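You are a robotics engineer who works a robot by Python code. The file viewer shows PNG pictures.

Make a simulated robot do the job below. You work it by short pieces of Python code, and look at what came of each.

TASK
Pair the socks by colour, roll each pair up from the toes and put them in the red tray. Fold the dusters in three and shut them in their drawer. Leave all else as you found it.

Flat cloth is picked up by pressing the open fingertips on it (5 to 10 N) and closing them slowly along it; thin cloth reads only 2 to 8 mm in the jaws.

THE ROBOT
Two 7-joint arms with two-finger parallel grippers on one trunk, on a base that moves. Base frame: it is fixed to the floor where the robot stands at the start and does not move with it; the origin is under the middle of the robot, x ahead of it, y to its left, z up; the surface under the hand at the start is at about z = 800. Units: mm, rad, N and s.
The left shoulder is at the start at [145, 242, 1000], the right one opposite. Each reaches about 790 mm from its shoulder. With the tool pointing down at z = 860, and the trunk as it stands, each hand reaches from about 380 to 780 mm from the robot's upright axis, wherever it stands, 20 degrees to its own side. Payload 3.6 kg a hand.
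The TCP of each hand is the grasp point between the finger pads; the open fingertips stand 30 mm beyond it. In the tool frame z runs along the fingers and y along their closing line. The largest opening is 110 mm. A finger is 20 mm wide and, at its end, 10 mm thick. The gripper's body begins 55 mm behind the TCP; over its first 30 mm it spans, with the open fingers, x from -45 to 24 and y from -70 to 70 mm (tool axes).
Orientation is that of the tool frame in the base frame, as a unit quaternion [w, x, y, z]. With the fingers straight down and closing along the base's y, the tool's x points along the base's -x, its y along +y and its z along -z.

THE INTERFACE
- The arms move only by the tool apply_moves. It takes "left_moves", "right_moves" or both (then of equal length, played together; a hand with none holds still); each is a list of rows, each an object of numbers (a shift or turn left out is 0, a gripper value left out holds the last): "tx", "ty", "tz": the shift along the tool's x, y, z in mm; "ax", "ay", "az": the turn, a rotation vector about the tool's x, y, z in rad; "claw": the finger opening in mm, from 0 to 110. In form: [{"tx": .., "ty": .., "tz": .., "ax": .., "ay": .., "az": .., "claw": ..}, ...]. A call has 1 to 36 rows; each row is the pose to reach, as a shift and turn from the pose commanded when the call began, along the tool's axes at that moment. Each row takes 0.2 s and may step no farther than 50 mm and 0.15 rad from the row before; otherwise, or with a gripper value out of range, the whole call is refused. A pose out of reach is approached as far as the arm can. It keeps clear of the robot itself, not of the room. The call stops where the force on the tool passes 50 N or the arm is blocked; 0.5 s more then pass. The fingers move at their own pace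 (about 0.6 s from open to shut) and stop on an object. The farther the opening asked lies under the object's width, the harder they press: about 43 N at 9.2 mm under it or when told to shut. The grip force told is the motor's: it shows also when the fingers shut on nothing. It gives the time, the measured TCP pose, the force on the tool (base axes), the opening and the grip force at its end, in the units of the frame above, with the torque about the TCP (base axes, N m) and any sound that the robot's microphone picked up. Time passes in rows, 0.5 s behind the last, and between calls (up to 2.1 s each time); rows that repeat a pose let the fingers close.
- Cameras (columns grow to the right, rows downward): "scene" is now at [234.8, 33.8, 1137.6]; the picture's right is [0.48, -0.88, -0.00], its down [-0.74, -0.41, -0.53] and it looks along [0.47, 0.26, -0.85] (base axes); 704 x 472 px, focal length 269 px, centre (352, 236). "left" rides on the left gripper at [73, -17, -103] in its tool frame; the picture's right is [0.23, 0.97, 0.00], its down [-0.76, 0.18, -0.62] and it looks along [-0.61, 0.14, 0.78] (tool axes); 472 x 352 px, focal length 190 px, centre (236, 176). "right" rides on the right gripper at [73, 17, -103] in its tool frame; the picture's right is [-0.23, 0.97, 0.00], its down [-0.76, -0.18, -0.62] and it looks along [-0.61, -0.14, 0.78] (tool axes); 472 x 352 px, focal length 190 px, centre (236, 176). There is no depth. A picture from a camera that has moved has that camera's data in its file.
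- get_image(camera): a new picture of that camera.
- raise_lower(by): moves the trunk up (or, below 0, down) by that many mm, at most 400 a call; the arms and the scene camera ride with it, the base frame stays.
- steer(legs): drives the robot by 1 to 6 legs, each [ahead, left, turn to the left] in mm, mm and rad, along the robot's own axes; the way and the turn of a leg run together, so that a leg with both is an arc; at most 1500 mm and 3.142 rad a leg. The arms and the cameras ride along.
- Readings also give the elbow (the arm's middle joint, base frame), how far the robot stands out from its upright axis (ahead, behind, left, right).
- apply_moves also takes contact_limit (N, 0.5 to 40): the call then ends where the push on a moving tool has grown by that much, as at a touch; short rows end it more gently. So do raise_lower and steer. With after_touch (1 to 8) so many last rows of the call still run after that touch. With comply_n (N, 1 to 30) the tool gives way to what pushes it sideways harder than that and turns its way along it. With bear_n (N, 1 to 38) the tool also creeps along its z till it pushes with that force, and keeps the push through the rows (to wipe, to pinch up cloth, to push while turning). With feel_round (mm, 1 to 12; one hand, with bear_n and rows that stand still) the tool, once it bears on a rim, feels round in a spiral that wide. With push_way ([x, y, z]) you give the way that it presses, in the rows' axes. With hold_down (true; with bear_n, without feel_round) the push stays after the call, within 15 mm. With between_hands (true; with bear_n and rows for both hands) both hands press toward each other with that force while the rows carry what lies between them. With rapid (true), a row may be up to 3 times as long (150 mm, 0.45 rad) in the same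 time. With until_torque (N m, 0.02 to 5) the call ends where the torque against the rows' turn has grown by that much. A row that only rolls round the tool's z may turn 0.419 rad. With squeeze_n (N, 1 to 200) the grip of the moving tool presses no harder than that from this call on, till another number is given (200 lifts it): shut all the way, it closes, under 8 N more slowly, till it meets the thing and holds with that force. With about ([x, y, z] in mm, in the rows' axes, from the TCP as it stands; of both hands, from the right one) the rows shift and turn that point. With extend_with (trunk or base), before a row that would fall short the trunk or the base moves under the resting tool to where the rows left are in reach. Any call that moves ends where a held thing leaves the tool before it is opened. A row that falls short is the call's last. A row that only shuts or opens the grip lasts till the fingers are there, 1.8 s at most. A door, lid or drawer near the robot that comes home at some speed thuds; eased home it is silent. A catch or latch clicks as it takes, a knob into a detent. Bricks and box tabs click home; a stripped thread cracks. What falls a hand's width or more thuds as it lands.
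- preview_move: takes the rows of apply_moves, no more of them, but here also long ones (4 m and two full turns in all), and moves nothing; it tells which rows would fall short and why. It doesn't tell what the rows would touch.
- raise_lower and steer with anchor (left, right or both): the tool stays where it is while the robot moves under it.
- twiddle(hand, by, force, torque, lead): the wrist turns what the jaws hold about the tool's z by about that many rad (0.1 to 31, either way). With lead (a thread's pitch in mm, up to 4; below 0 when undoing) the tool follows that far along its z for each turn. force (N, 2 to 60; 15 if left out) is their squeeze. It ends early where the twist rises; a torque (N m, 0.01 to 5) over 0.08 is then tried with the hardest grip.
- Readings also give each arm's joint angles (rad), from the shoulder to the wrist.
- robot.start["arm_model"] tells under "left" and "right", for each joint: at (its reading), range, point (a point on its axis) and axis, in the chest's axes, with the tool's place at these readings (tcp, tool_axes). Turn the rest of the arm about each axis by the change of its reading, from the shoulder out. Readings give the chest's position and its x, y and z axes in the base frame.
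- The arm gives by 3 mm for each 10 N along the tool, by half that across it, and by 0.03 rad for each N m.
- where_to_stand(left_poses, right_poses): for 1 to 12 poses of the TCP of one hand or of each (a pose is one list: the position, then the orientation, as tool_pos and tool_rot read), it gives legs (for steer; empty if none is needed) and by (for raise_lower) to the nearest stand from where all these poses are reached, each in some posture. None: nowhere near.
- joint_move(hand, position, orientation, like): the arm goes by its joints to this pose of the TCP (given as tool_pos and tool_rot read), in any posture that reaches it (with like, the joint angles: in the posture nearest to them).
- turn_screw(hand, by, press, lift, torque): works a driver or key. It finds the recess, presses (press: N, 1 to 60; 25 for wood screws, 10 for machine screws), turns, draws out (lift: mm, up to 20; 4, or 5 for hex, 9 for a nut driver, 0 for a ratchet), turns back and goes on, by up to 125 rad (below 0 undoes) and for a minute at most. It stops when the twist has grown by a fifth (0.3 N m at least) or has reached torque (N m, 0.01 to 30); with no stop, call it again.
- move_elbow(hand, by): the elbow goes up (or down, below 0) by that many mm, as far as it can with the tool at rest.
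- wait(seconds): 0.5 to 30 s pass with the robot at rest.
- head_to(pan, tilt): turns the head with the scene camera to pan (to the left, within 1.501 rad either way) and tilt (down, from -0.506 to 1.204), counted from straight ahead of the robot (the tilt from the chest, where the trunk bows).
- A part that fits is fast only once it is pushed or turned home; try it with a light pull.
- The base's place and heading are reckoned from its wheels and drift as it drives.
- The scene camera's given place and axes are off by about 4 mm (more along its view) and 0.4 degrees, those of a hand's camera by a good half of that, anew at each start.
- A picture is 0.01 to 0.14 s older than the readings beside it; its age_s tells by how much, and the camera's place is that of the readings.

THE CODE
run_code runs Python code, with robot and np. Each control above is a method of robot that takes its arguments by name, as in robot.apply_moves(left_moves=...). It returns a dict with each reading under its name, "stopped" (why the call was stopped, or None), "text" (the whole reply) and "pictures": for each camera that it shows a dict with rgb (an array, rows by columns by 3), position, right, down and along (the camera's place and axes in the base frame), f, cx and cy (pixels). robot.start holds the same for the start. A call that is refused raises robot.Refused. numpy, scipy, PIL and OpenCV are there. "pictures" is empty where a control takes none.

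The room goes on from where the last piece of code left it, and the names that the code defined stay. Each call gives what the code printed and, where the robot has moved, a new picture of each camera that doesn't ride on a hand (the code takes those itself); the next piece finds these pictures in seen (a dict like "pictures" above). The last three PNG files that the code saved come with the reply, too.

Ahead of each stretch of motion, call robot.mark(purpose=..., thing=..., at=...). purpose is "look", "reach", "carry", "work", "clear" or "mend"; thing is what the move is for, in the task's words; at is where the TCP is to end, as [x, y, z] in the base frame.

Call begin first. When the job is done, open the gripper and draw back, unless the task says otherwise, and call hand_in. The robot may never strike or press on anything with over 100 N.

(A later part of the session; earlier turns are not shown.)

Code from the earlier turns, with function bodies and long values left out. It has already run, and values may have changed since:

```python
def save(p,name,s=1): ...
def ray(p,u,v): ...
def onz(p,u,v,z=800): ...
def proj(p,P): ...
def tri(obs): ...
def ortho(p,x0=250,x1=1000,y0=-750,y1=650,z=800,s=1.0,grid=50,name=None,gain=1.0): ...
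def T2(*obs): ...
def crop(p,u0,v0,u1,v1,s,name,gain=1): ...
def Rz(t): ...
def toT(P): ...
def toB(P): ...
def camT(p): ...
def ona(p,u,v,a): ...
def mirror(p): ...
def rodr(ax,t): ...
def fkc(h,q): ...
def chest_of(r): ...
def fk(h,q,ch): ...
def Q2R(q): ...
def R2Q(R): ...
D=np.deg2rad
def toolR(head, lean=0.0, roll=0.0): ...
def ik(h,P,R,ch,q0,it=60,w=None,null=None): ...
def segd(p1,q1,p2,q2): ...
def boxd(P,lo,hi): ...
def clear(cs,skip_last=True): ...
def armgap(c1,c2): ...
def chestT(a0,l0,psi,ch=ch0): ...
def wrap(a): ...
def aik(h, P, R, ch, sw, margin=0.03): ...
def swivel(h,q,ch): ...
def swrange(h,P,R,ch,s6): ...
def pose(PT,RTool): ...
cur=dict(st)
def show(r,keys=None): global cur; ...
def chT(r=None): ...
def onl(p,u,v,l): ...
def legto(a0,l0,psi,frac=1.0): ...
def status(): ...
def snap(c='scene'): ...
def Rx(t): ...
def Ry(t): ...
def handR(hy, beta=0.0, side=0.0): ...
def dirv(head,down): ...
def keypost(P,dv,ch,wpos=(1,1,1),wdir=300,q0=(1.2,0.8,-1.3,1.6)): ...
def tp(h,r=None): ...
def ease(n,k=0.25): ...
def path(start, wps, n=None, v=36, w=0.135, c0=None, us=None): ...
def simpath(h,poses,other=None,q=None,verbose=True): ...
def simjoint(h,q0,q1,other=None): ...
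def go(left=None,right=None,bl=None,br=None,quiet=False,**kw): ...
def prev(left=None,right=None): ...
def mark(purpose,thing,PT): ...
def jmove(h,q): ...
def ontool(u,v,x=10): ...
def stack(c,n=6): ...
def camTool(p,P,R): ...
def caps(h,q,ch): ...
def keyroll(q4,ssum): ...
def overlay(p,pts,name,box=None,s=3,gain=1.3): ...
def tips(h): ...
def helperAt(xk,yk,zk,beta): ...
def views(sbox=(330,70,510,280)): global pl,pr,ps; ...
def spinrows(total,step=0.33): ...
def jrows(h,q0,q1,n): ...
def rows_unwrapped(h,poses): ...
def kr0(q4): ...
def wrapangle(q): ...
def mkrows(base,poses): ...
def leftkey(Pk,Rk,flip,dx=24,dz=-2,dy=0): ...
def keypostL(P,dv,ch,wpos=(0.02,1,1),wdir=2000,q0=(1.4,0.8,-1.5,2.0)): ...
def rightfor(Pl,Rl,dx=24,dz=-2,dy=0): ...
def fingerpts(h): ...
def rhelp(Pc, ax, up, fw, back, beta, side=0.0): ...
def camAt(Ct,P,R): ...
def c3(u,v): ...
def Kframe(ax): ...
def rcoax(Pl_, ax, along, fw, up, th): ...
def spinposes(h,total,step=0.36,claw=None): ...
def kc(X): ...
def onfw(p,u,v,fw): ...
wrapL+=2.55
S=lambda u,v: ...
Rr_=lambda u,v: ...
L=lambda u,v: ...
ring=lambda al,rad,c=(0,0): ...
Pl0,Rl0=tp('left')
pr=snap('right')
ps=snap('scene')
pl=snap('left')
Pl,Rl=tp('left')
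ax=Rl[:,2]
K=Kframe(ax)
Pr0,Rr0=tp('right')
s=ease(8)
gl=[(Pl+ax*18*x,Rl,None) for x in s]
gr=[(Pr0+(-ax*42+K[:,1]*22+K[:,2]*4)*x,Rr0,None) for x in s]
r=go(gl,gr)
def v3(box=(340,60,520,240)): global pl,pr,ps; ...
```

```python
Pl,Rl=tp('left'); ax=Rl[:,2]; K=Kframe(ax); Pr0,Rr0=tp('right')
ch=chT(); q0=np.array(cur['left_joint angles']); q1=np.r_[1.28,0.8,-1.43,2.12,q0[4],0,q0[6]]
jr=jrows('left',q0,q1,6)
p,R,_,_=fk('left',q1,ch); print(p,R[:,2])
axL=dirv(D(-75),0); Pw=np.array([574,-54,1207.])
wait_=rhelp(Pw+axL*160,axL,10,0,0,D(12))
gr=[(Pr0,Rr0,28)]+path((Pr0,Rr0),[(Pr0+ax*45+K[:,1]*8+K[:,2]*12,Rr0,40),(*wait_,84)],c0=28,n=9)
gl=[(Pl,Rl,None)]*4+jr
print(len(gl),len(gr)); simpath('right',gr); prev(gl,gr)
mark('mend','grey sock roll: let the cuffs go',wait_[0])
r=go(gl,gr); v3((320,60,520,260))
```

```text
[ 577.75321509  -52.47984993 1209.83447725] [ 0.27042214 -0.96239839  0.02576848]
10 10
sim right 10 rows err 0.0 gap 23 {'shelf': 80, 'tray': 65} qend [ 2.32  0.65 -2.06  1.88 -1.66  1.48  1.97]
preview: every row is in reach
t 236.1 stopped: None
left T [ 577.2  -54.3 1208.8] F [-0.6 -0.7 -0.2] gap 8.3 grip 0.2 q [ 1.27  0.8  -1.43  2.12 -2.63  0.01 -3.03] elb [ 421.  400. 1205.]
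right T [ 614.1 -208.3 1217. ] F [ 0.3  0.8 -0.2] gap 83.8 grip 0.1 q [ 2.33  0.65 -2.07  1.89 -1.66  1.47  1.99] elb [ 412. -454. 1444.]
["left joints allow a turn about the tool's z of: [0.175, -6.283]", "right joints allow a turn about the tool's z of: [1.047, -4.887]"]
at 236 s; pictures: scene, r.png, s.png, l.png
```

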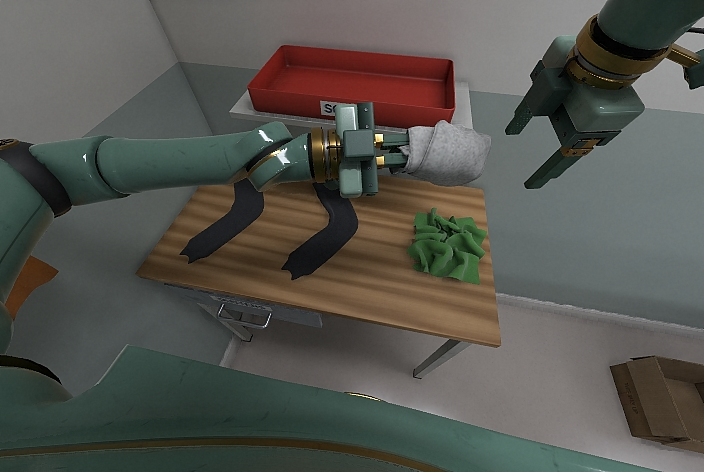

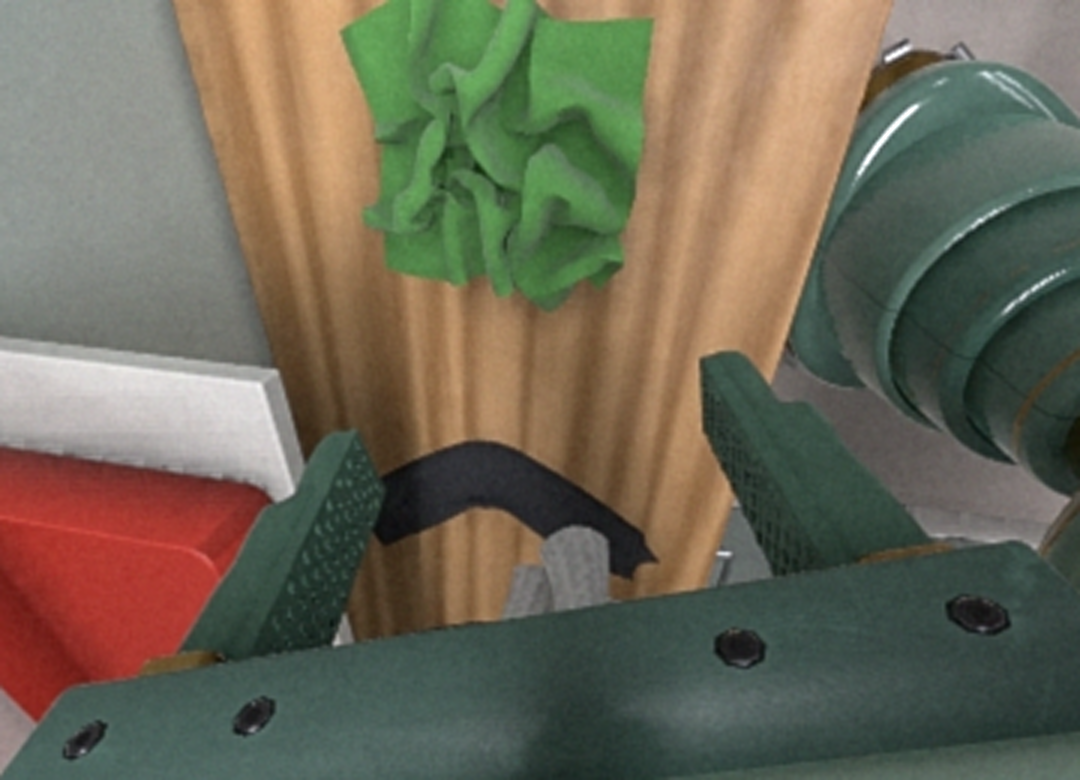

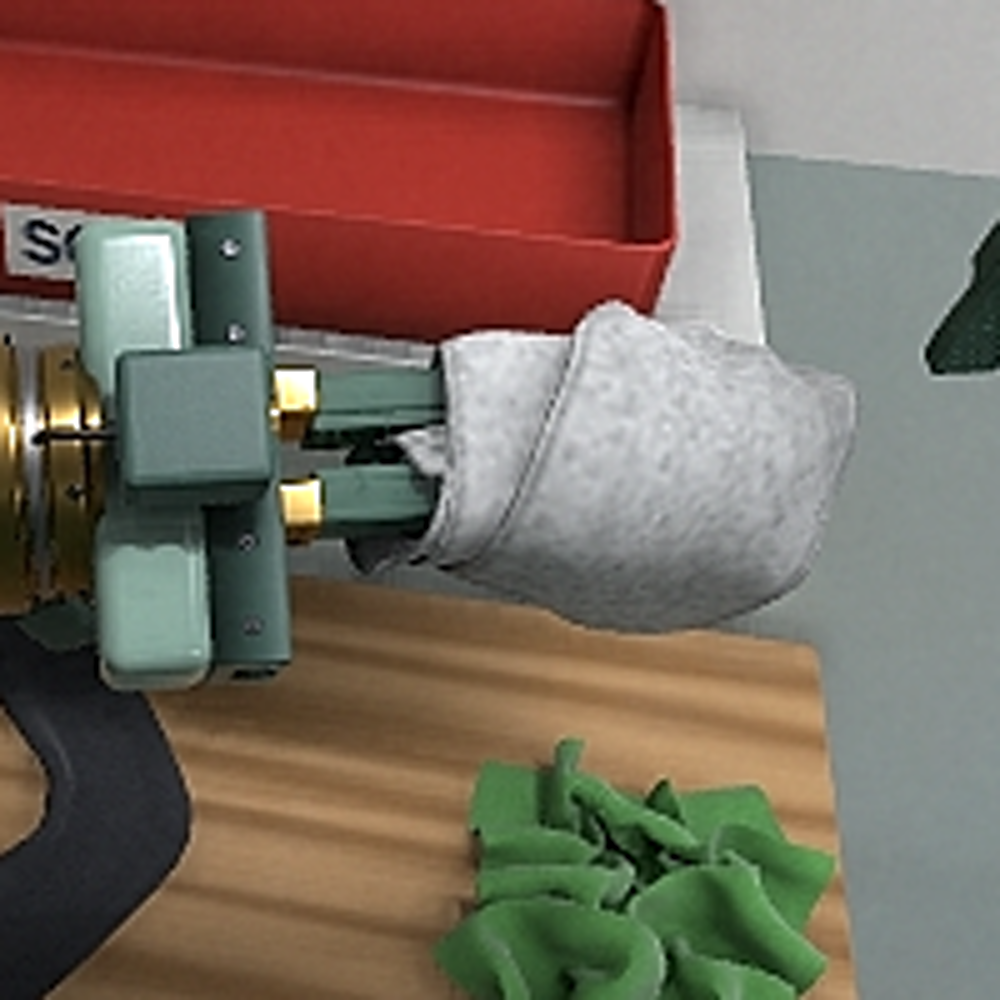

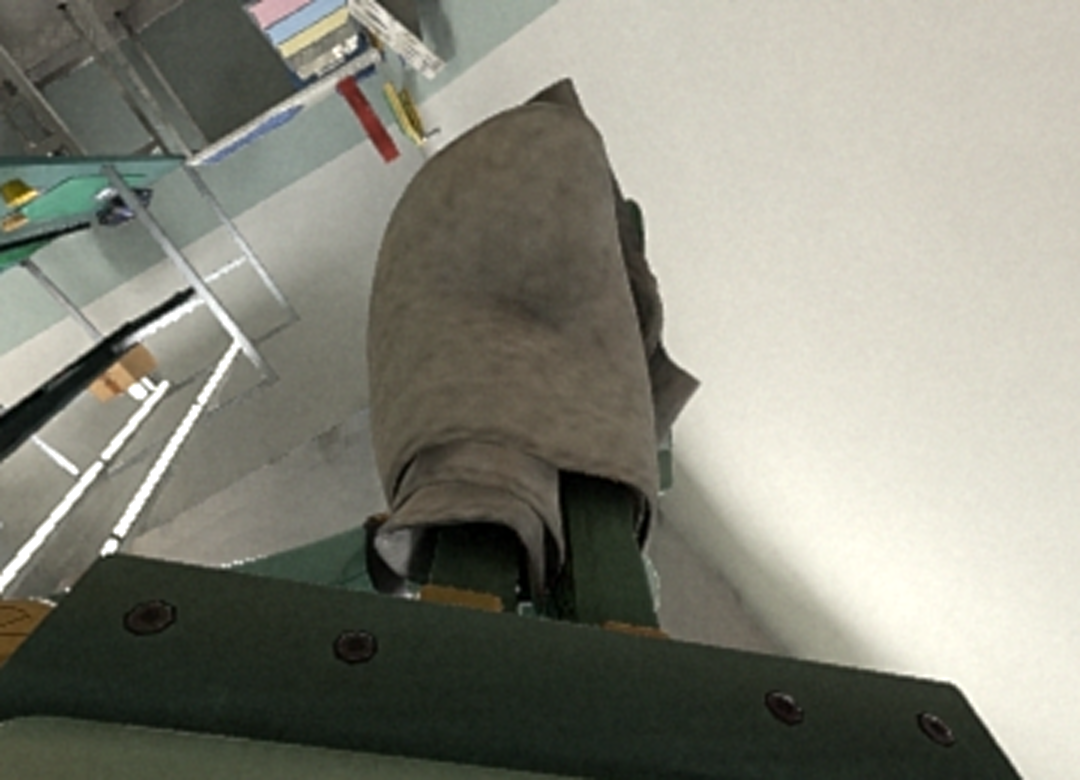

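```python
mark('mend','grey sock roll: unwind the outer turn',tp('left')[0])
sp=spinposes('left',-6.9); print(len(sp)); prev(sp)
r=go(sp); wrapL-=6.9; print(wrapL); v3((320,60,520,280))
```

```text
25
preview: every row is in reach
t 241.9 stopped: None
left T [ 576.4  -54.1 1210. ] F [-0.4 -0.2 -0.4] gap 8.3 grip 0.1 q [ 1.27  0.8  -1.42  2.12 -0.58  0.01  1.83] elb [ 422.  399. 1203.]
right T [ 613.7 -207.8 1216.9] F [0.4 0.5 0.2] gap 83.8 grip 0.1 q [ 2.33  0.64 -2.06  1.89 -1.66  1.47  1.99] elb [ 413. -454. 1444.]
["left joints allow a turn about the tool's z of: [6.283, -4.538]"]
6.491592653589793
at 243 s; pictures: scene, r.png, s.png, l.png
```

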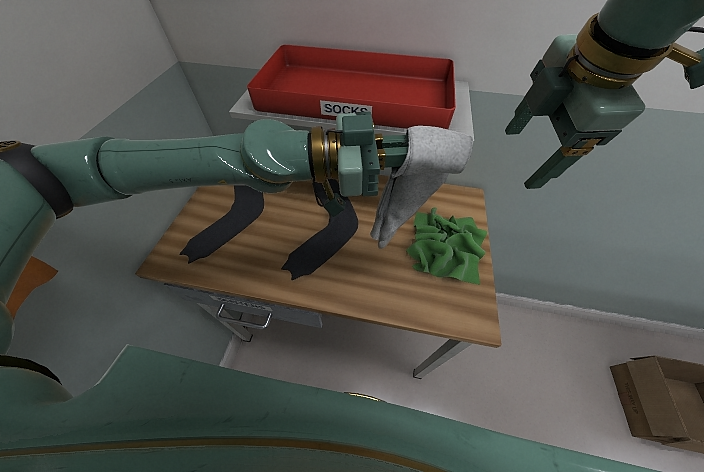

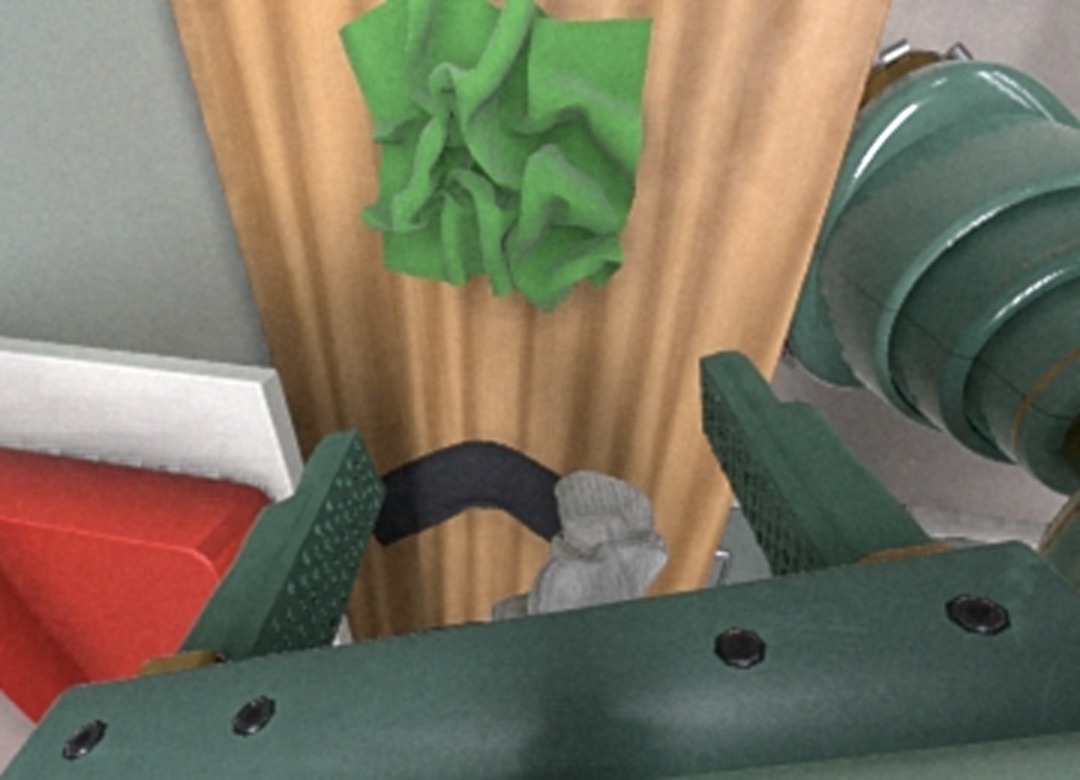

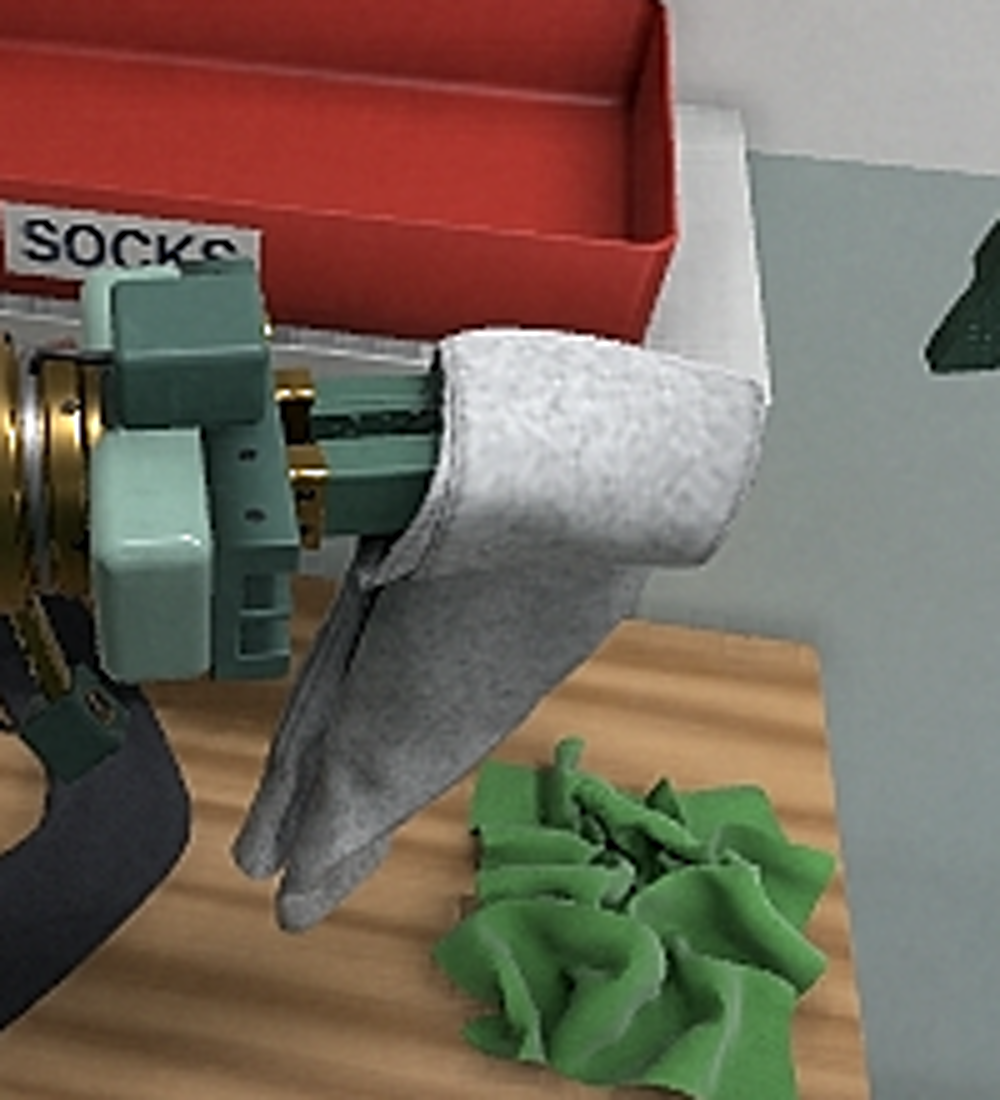

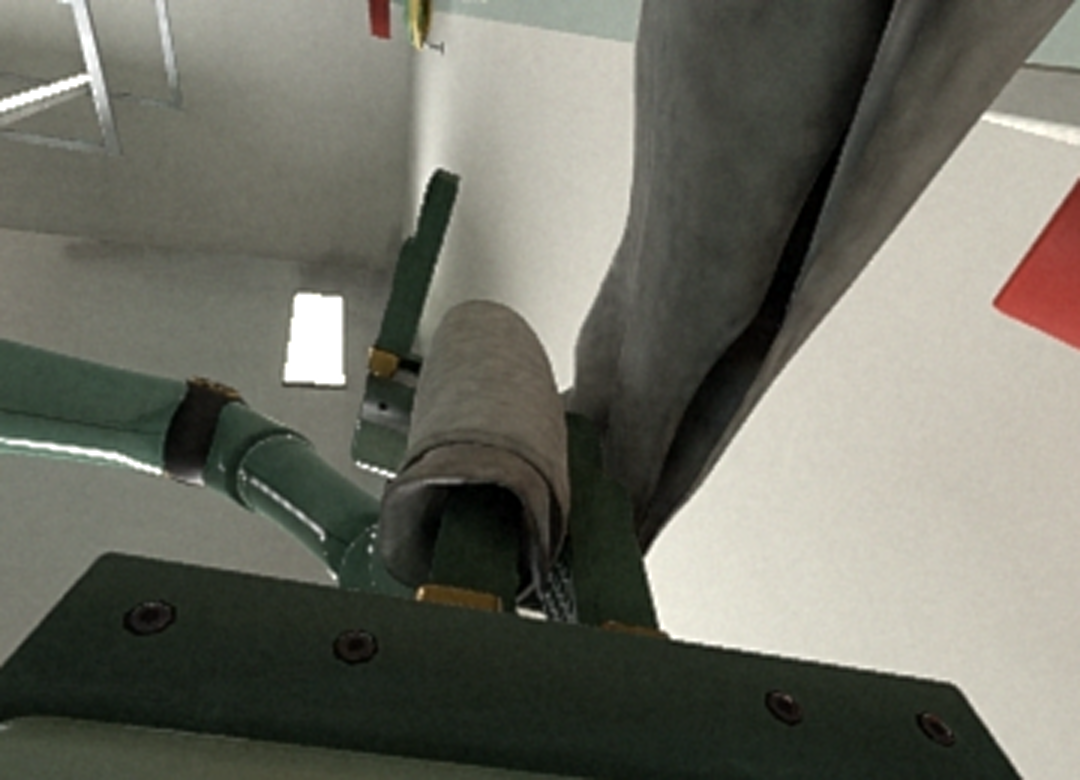

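```python
mark('work','grey socks: roll up from the toes',[599,-54,1150])
r=go(spinposes('left',1.1)); wrapL+=1.1
ch=chT(); q0=np.array(cur['left_joint angles'])
q1=np.r_[1.74,0.7,-1.95,2.01,q0[4],0,q0[6]]
r=go(jrows('left',q0,q1,6)); wrapL+=0.2
sp=spinposes('left',1.5); n=len(sp)
sp=[(P,R,None if i<n//2 else 17) for i,(P,R,c) in enumerate(sp)]
r=go(sp); wrapL+=1.5; print(wrapL)
v3((320,80,520,280))
```

```text
t 244.9 stopped: None
left T [ 578.6  -53.  1211.4] F [-0.5 -0.8  0. ] gap 8.3 grip 0.0 q [ 1.28  0.8  -1.43  2.12 -1.08 -0.01  1.22] elb [ 422.  400. 1206.]
right T [ 613.8 -207.7 1216.9] F [0.4 0.6 0.1] gap 83.8 grip 0.0 q [ 2.33  0.64 -2.06  1.89 -1.66  1.47  1.99] elb [ 413. -454. 1444.]
["left joints allow a turn about the tool's z of: [5.934, -5.585]"]
t 246.8 stopped: None
left T [ 601.7  -53.1 1149.5] F [-0.5  0.2 -0.3] gap 8.3 grip 0.1 q [ 1.74  0.7  -1.95  2.01 -1.07 -0.    1.22] elb [ 454.  376. 1301.]
right T [ 613.8 -207.9 1216.8] F [ 0.2  0.5 -0.2] gap 83.8 grip 0.2 q [ 2.33  0.64 -2.06  1.89 -1.66  1.47  1.99] elb [ 413. -454. 1444.]
["left joints allow a turn about the tool's z of: [5.934, -5.585]"]
t 248.9 stopped: None
left T [ 601.8  -53.1 1149.1] F [-0.6 -0.2  0.1] gap 17.3 grip 0.1 q [ 1.63  0.73 -1.81  2.   -1.55  0.12  0.09] elb [ 450.  382. 1276.]
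right T [ 613.9 -207.6 1216.7] F [ 0.1  0.7 -0.1] gap 83.8 grip 0.1 q [ 2.33  0.64 -2.07  1.89 -1.66  1.47  1.99] elb [ 413. -454. 1444.]
["left joints allow a turn about the tool's z of: [4.538, -6.283]"]
9.291592653589792
at 250 s; pictures: scene, r.png, s.png, l.png
```

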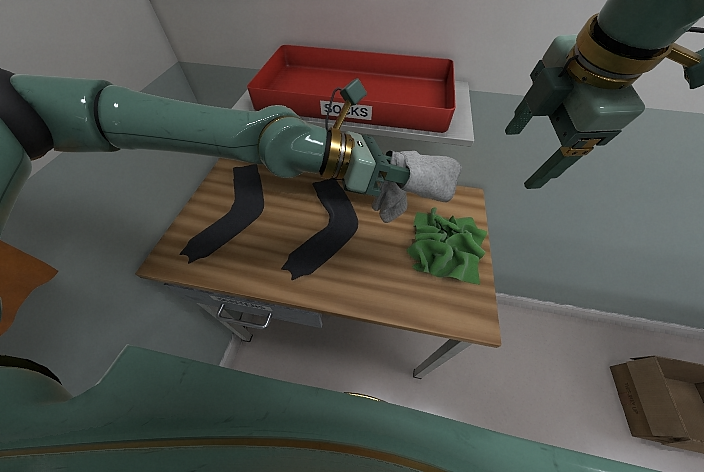

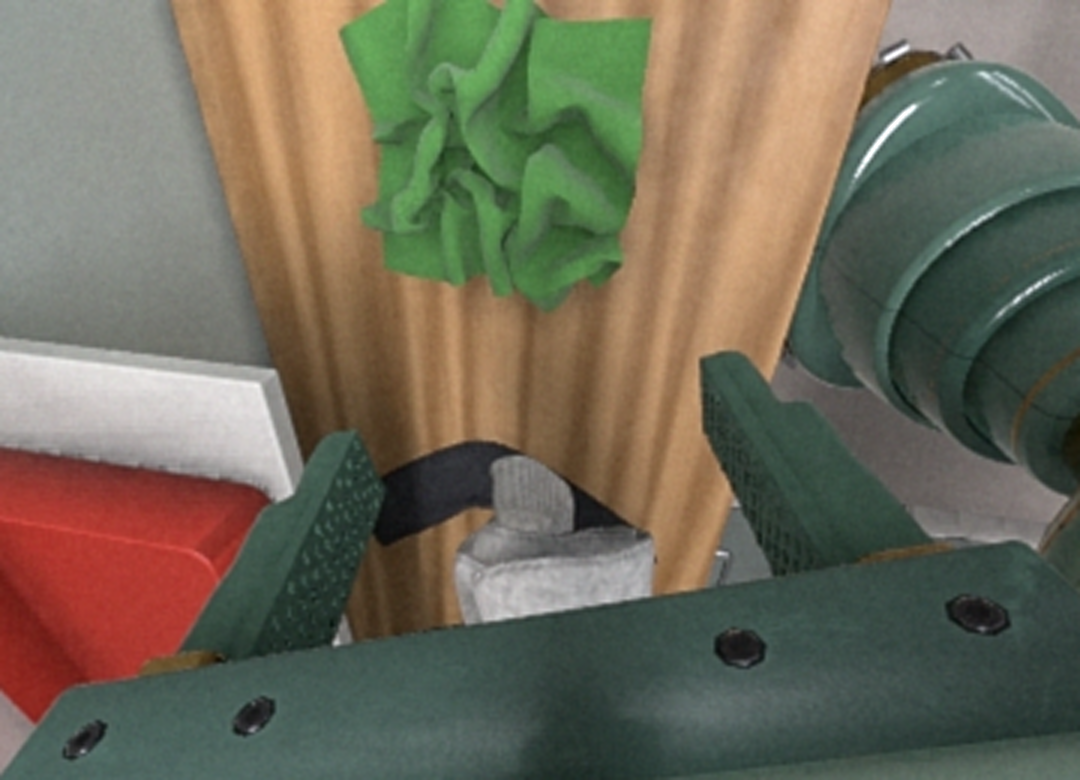

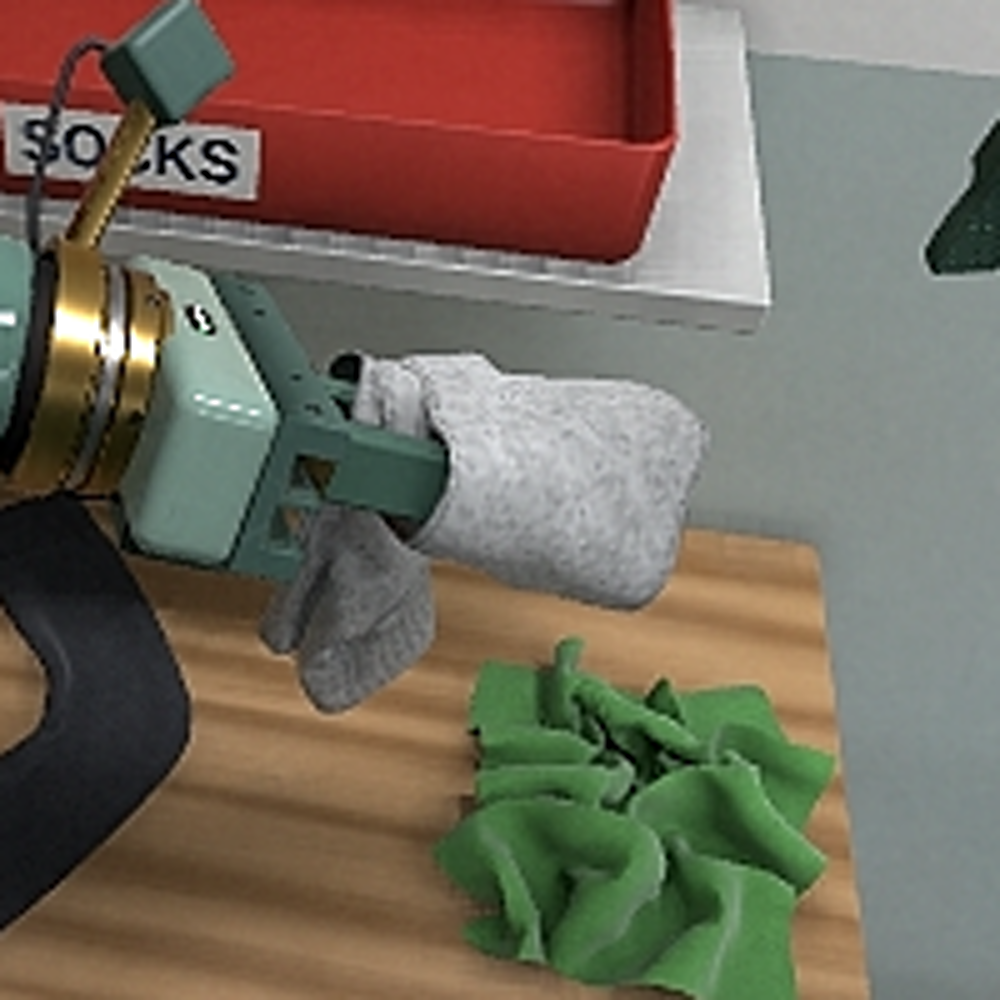

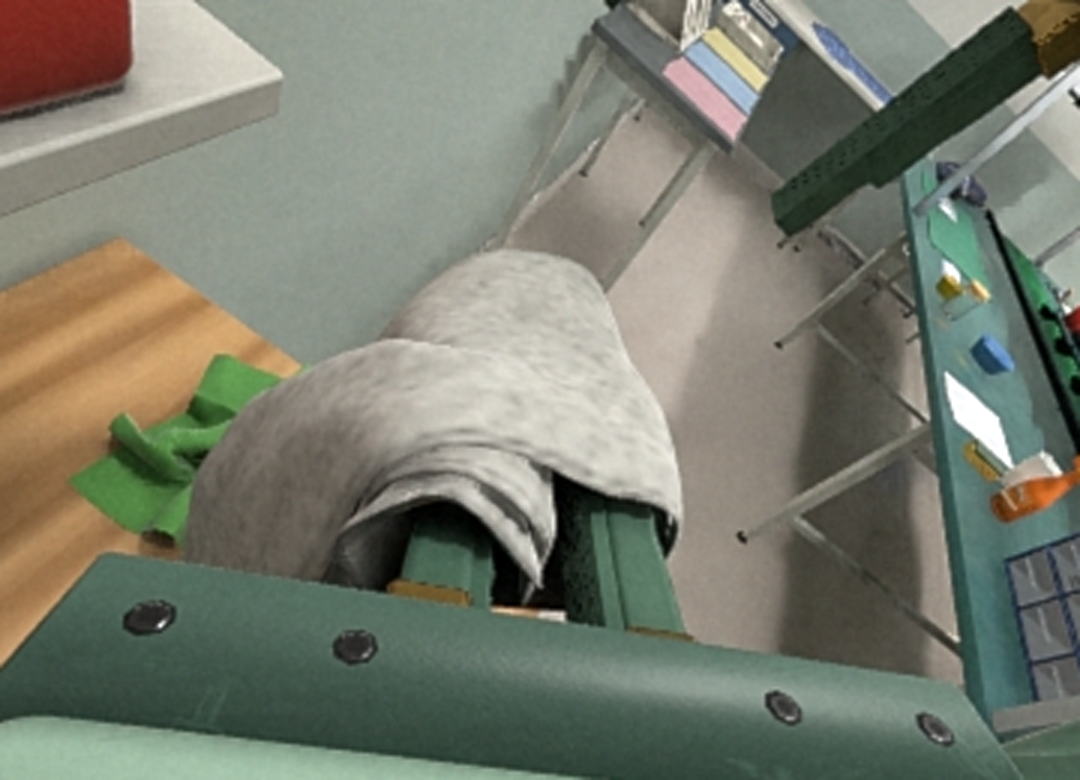

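```python
sp=spinposes('left',3.2)
r=go(sp); wrapL+=3.2; print(wrapL)
v3((320,80,520,280))
```

```text
t 253.0 stopped: None
left T [ 605.9  -57.4 1166.9] F [-0.3  0.1 -0.5] gap 17.3 grip 0.1 q [ 1.61  0.73 -1.8   2.01 -1.97  0.01 -2.71] elb [ 448.  383. 1273.]
right T [ 613.9 -207.8 1216.8] F [ 0.   0.5 -0.2] gap 83.8 grip 0.1 q [ 2.33  0.64 -2.07  1.89 -1.66  1.47  1.99] elb [ 413. -454. 1444.]
["left joints allow a turn about the tool's z of: [1.222, -6.283]"]
12.491592653589791
at 253 s; pictures: scene, r.png, s.png, l.png
```

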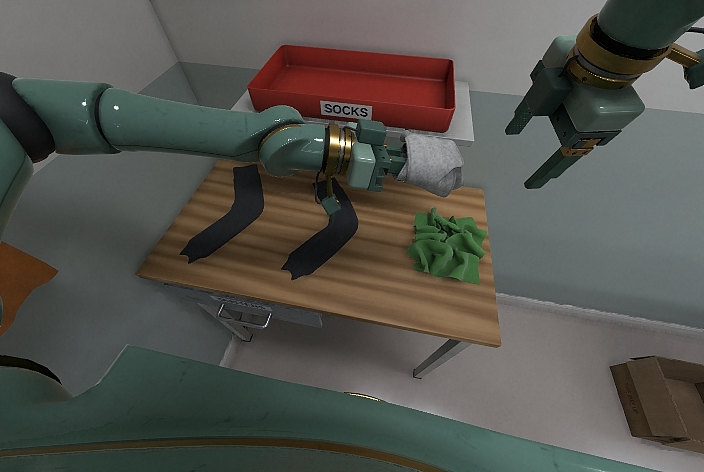

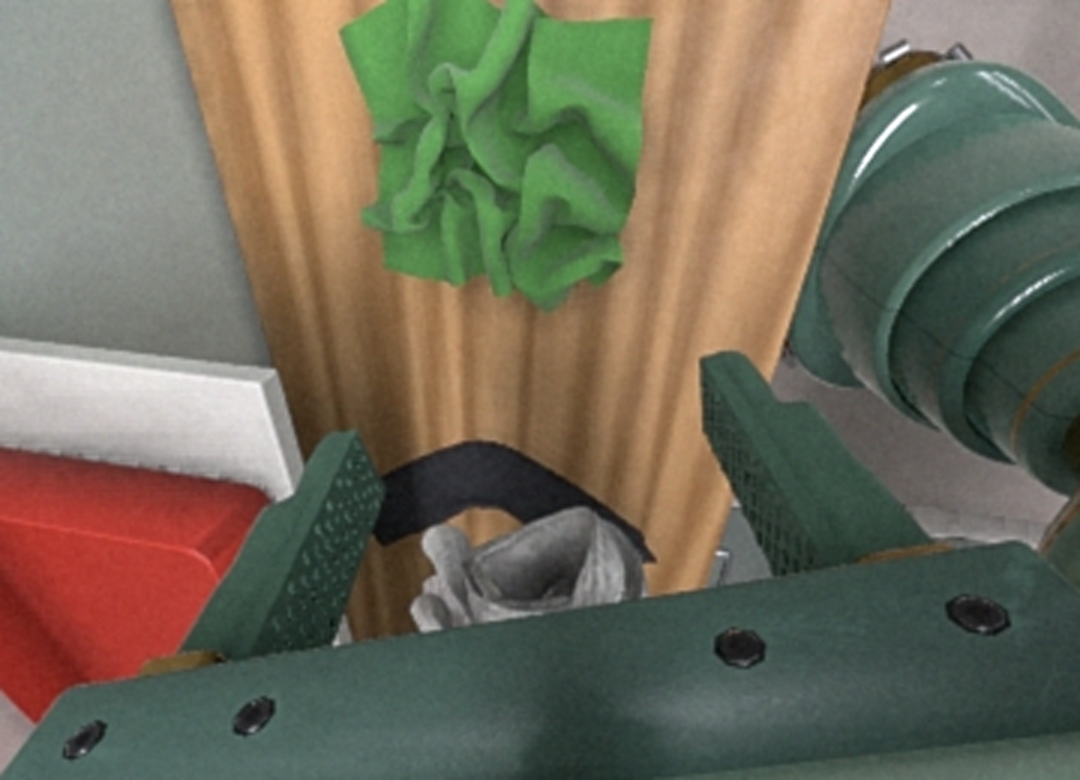

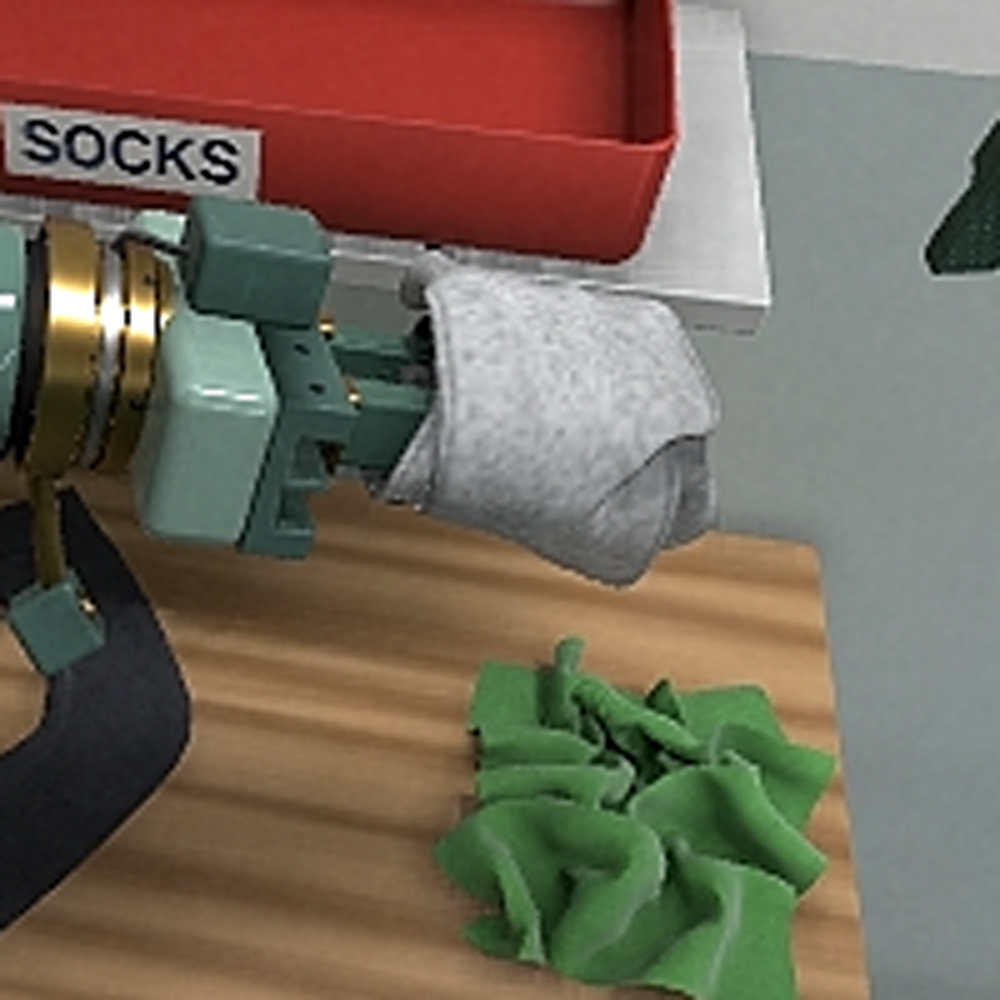

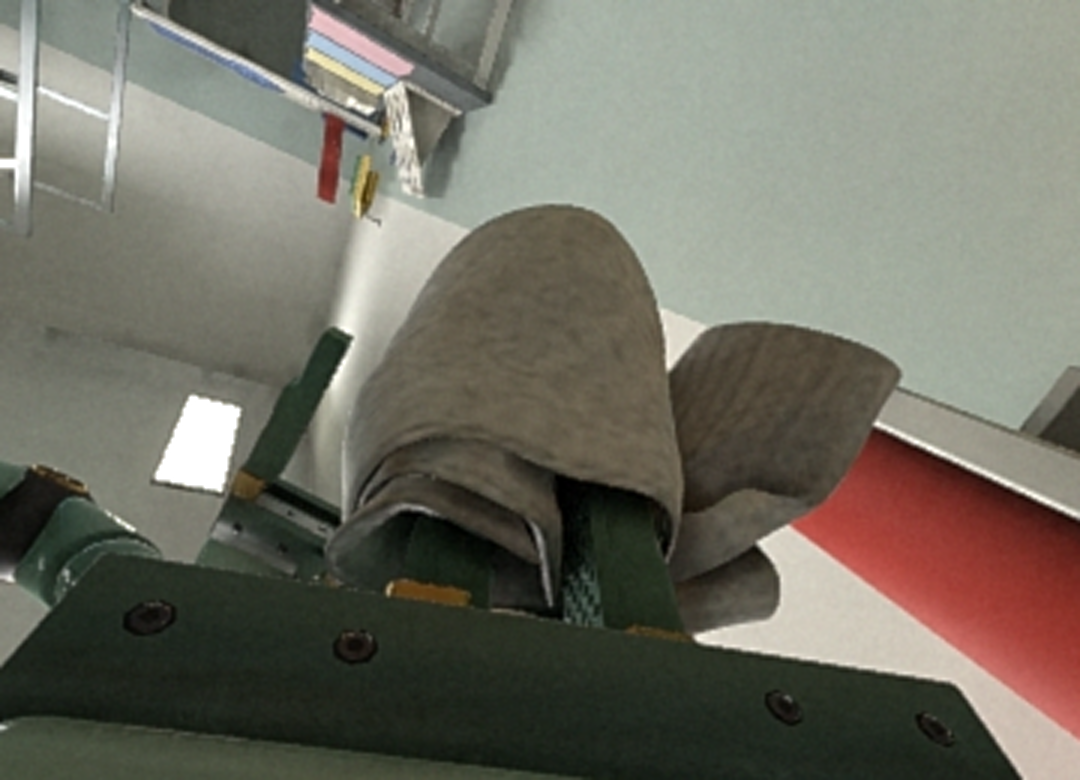

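```python
Pl,Rl=tp('left'); ax=Rl[:,2]; K=Kframe(ax); print(ax,(K.T@Rl).round(2))
wa=rhelp(Pl+ax*74,ax,56,5,0,D(5)); wb=rhelp(Pl+ax*58,ax,-3,4,0,D(5))
gr=path(tp('right'),[(*wa,110),(*wb,110)],c0=90,v=26)
gl=[(Pl,Rl,9)]*len(gr)
mark('reach','grey sock roll',wb[0])
prev(gl,gr)
r=go(gl,gr); v3()
```

```text
[ 0.27099729 -0.93734206 -0.21897565] [[-0.    0.    1.  ]
 [-0.17  0.99  0.  ]
 [-0.99 -0.17 -0.  ]]
preview: every row is in reach
t 255.1 stopped: None
left T [ 605.7  -57.1 1167.2] F [-0.1 -0.3  0.1] gap 9.1 grip 0.0 q [ 1.61  0.73 -1.78  2.01 -1.97  0.02 -2.71] elb [ 449.  383. 1272.]
right T [ 624.9 -110.1 1151.2] F [-0.3  0.3 -0.4] gap 109.8 grip 0.1 q [ 2.04  0.45 -1.95  1.68 -1.52  1.33  2.02] elb [ 473. -399. 1390.]
["left joints allow a turn about the tool's z of: [1.222, -6.283]", "right joints allow a turn about the tool's z of: [1.047, -4.887]"]
at 256 s; pictures: scene, r.png, s.png, l.png
```

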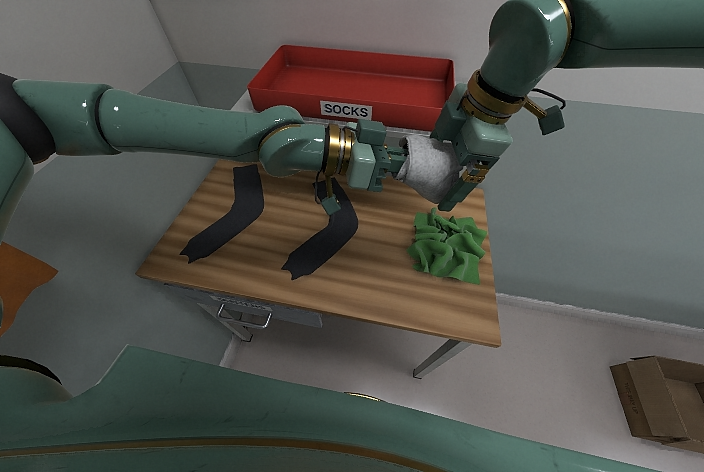

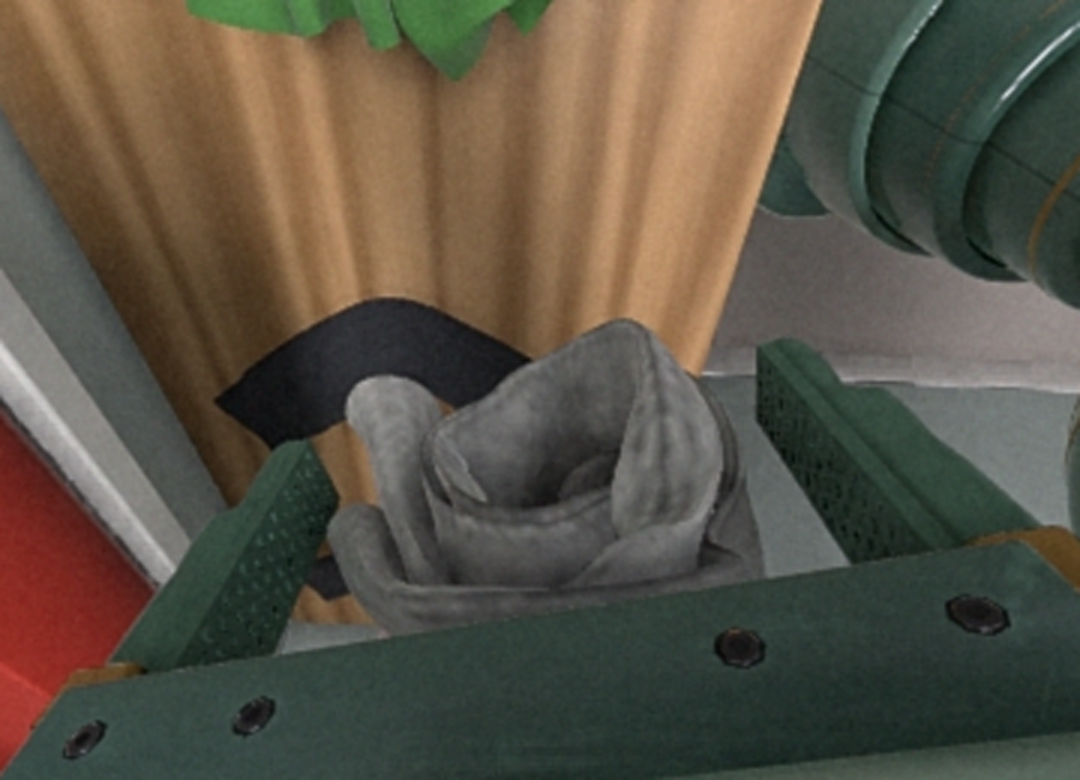

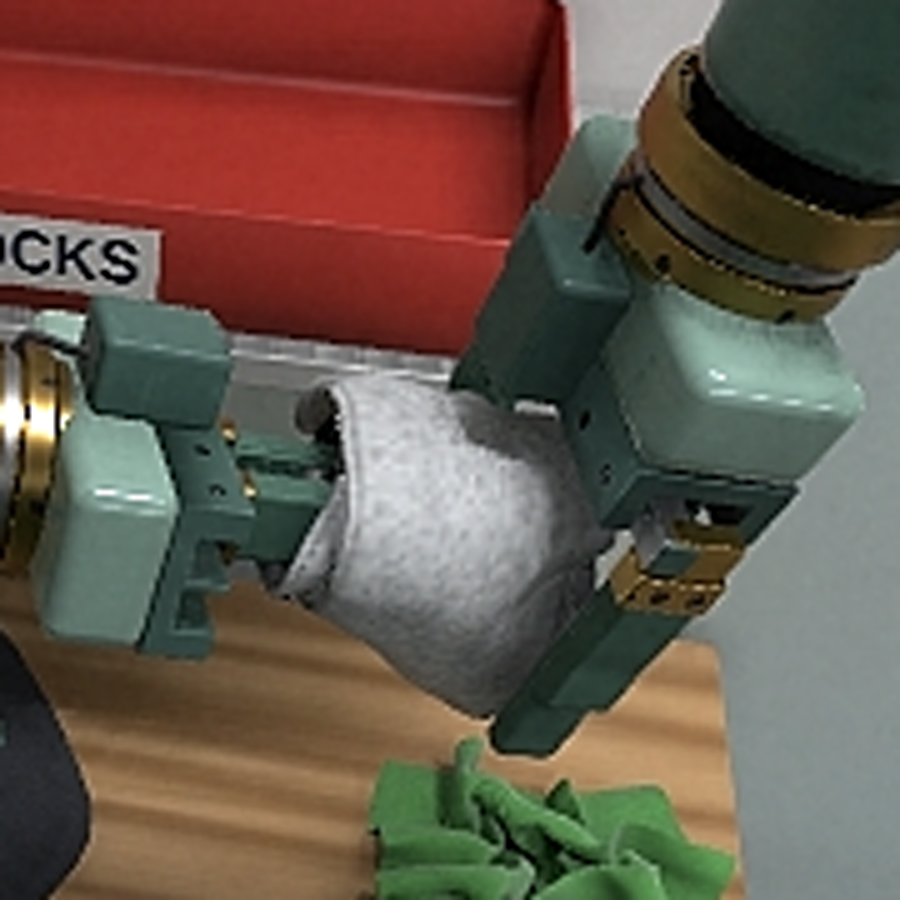

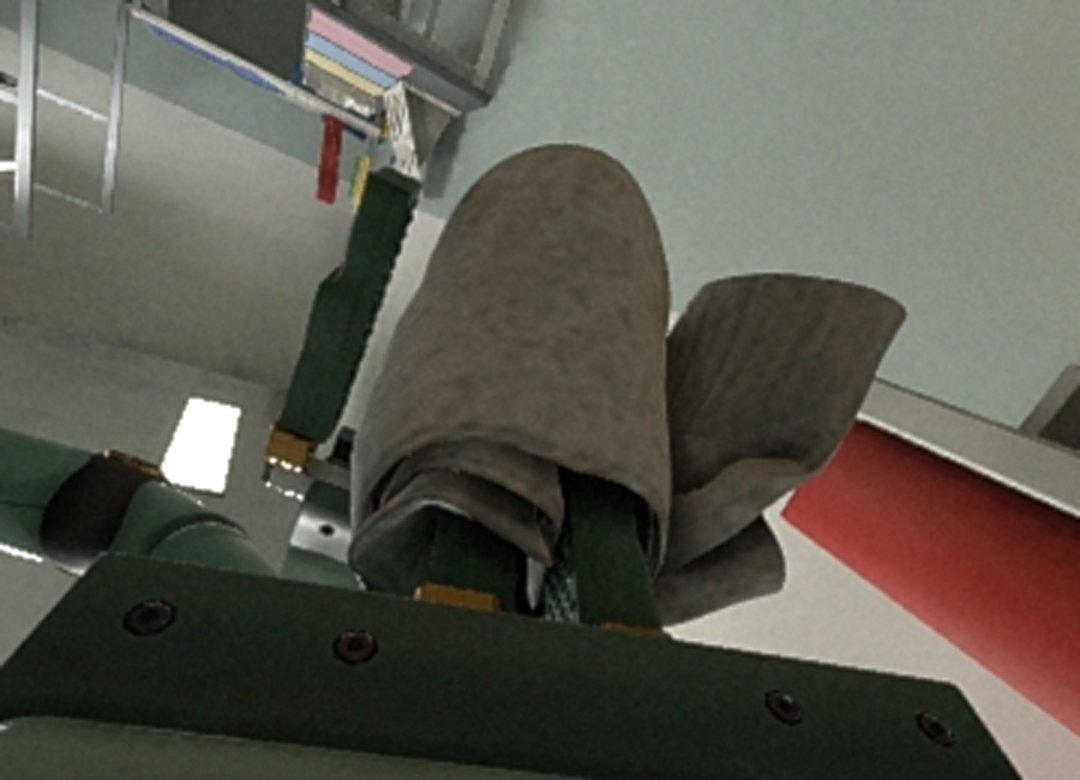

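```python
r=robot.apply_moves(right_moves=[dict(claw=4)],squeeze_n=22); show(r); v3()
```

```text
t 259.9 stopped: None
left T [ 606.3  -56.3 1167.2] F [ 0.5  2.1 -0.2] gap 8.8 grip 0.0 q [ 1.61  0.73 -1.78  2.01 -1.97  0.02 -2.71] elb [ 448.  384. 1271.]
right T [ 625.4 -110.1 1151.5] F [-0.8 -2.3 -0.6] gap 13.9 grip 17.4 q [ 2.04  0.45 -1.94  1.68 -1.52  1.33  2.02] elb [ 473. -399. 1389.]
["right joints allow a turn about the tool's z of: [1.047, -4.887]"]
at 260 s; pictures: scene, r.png, s.png, l.png
```

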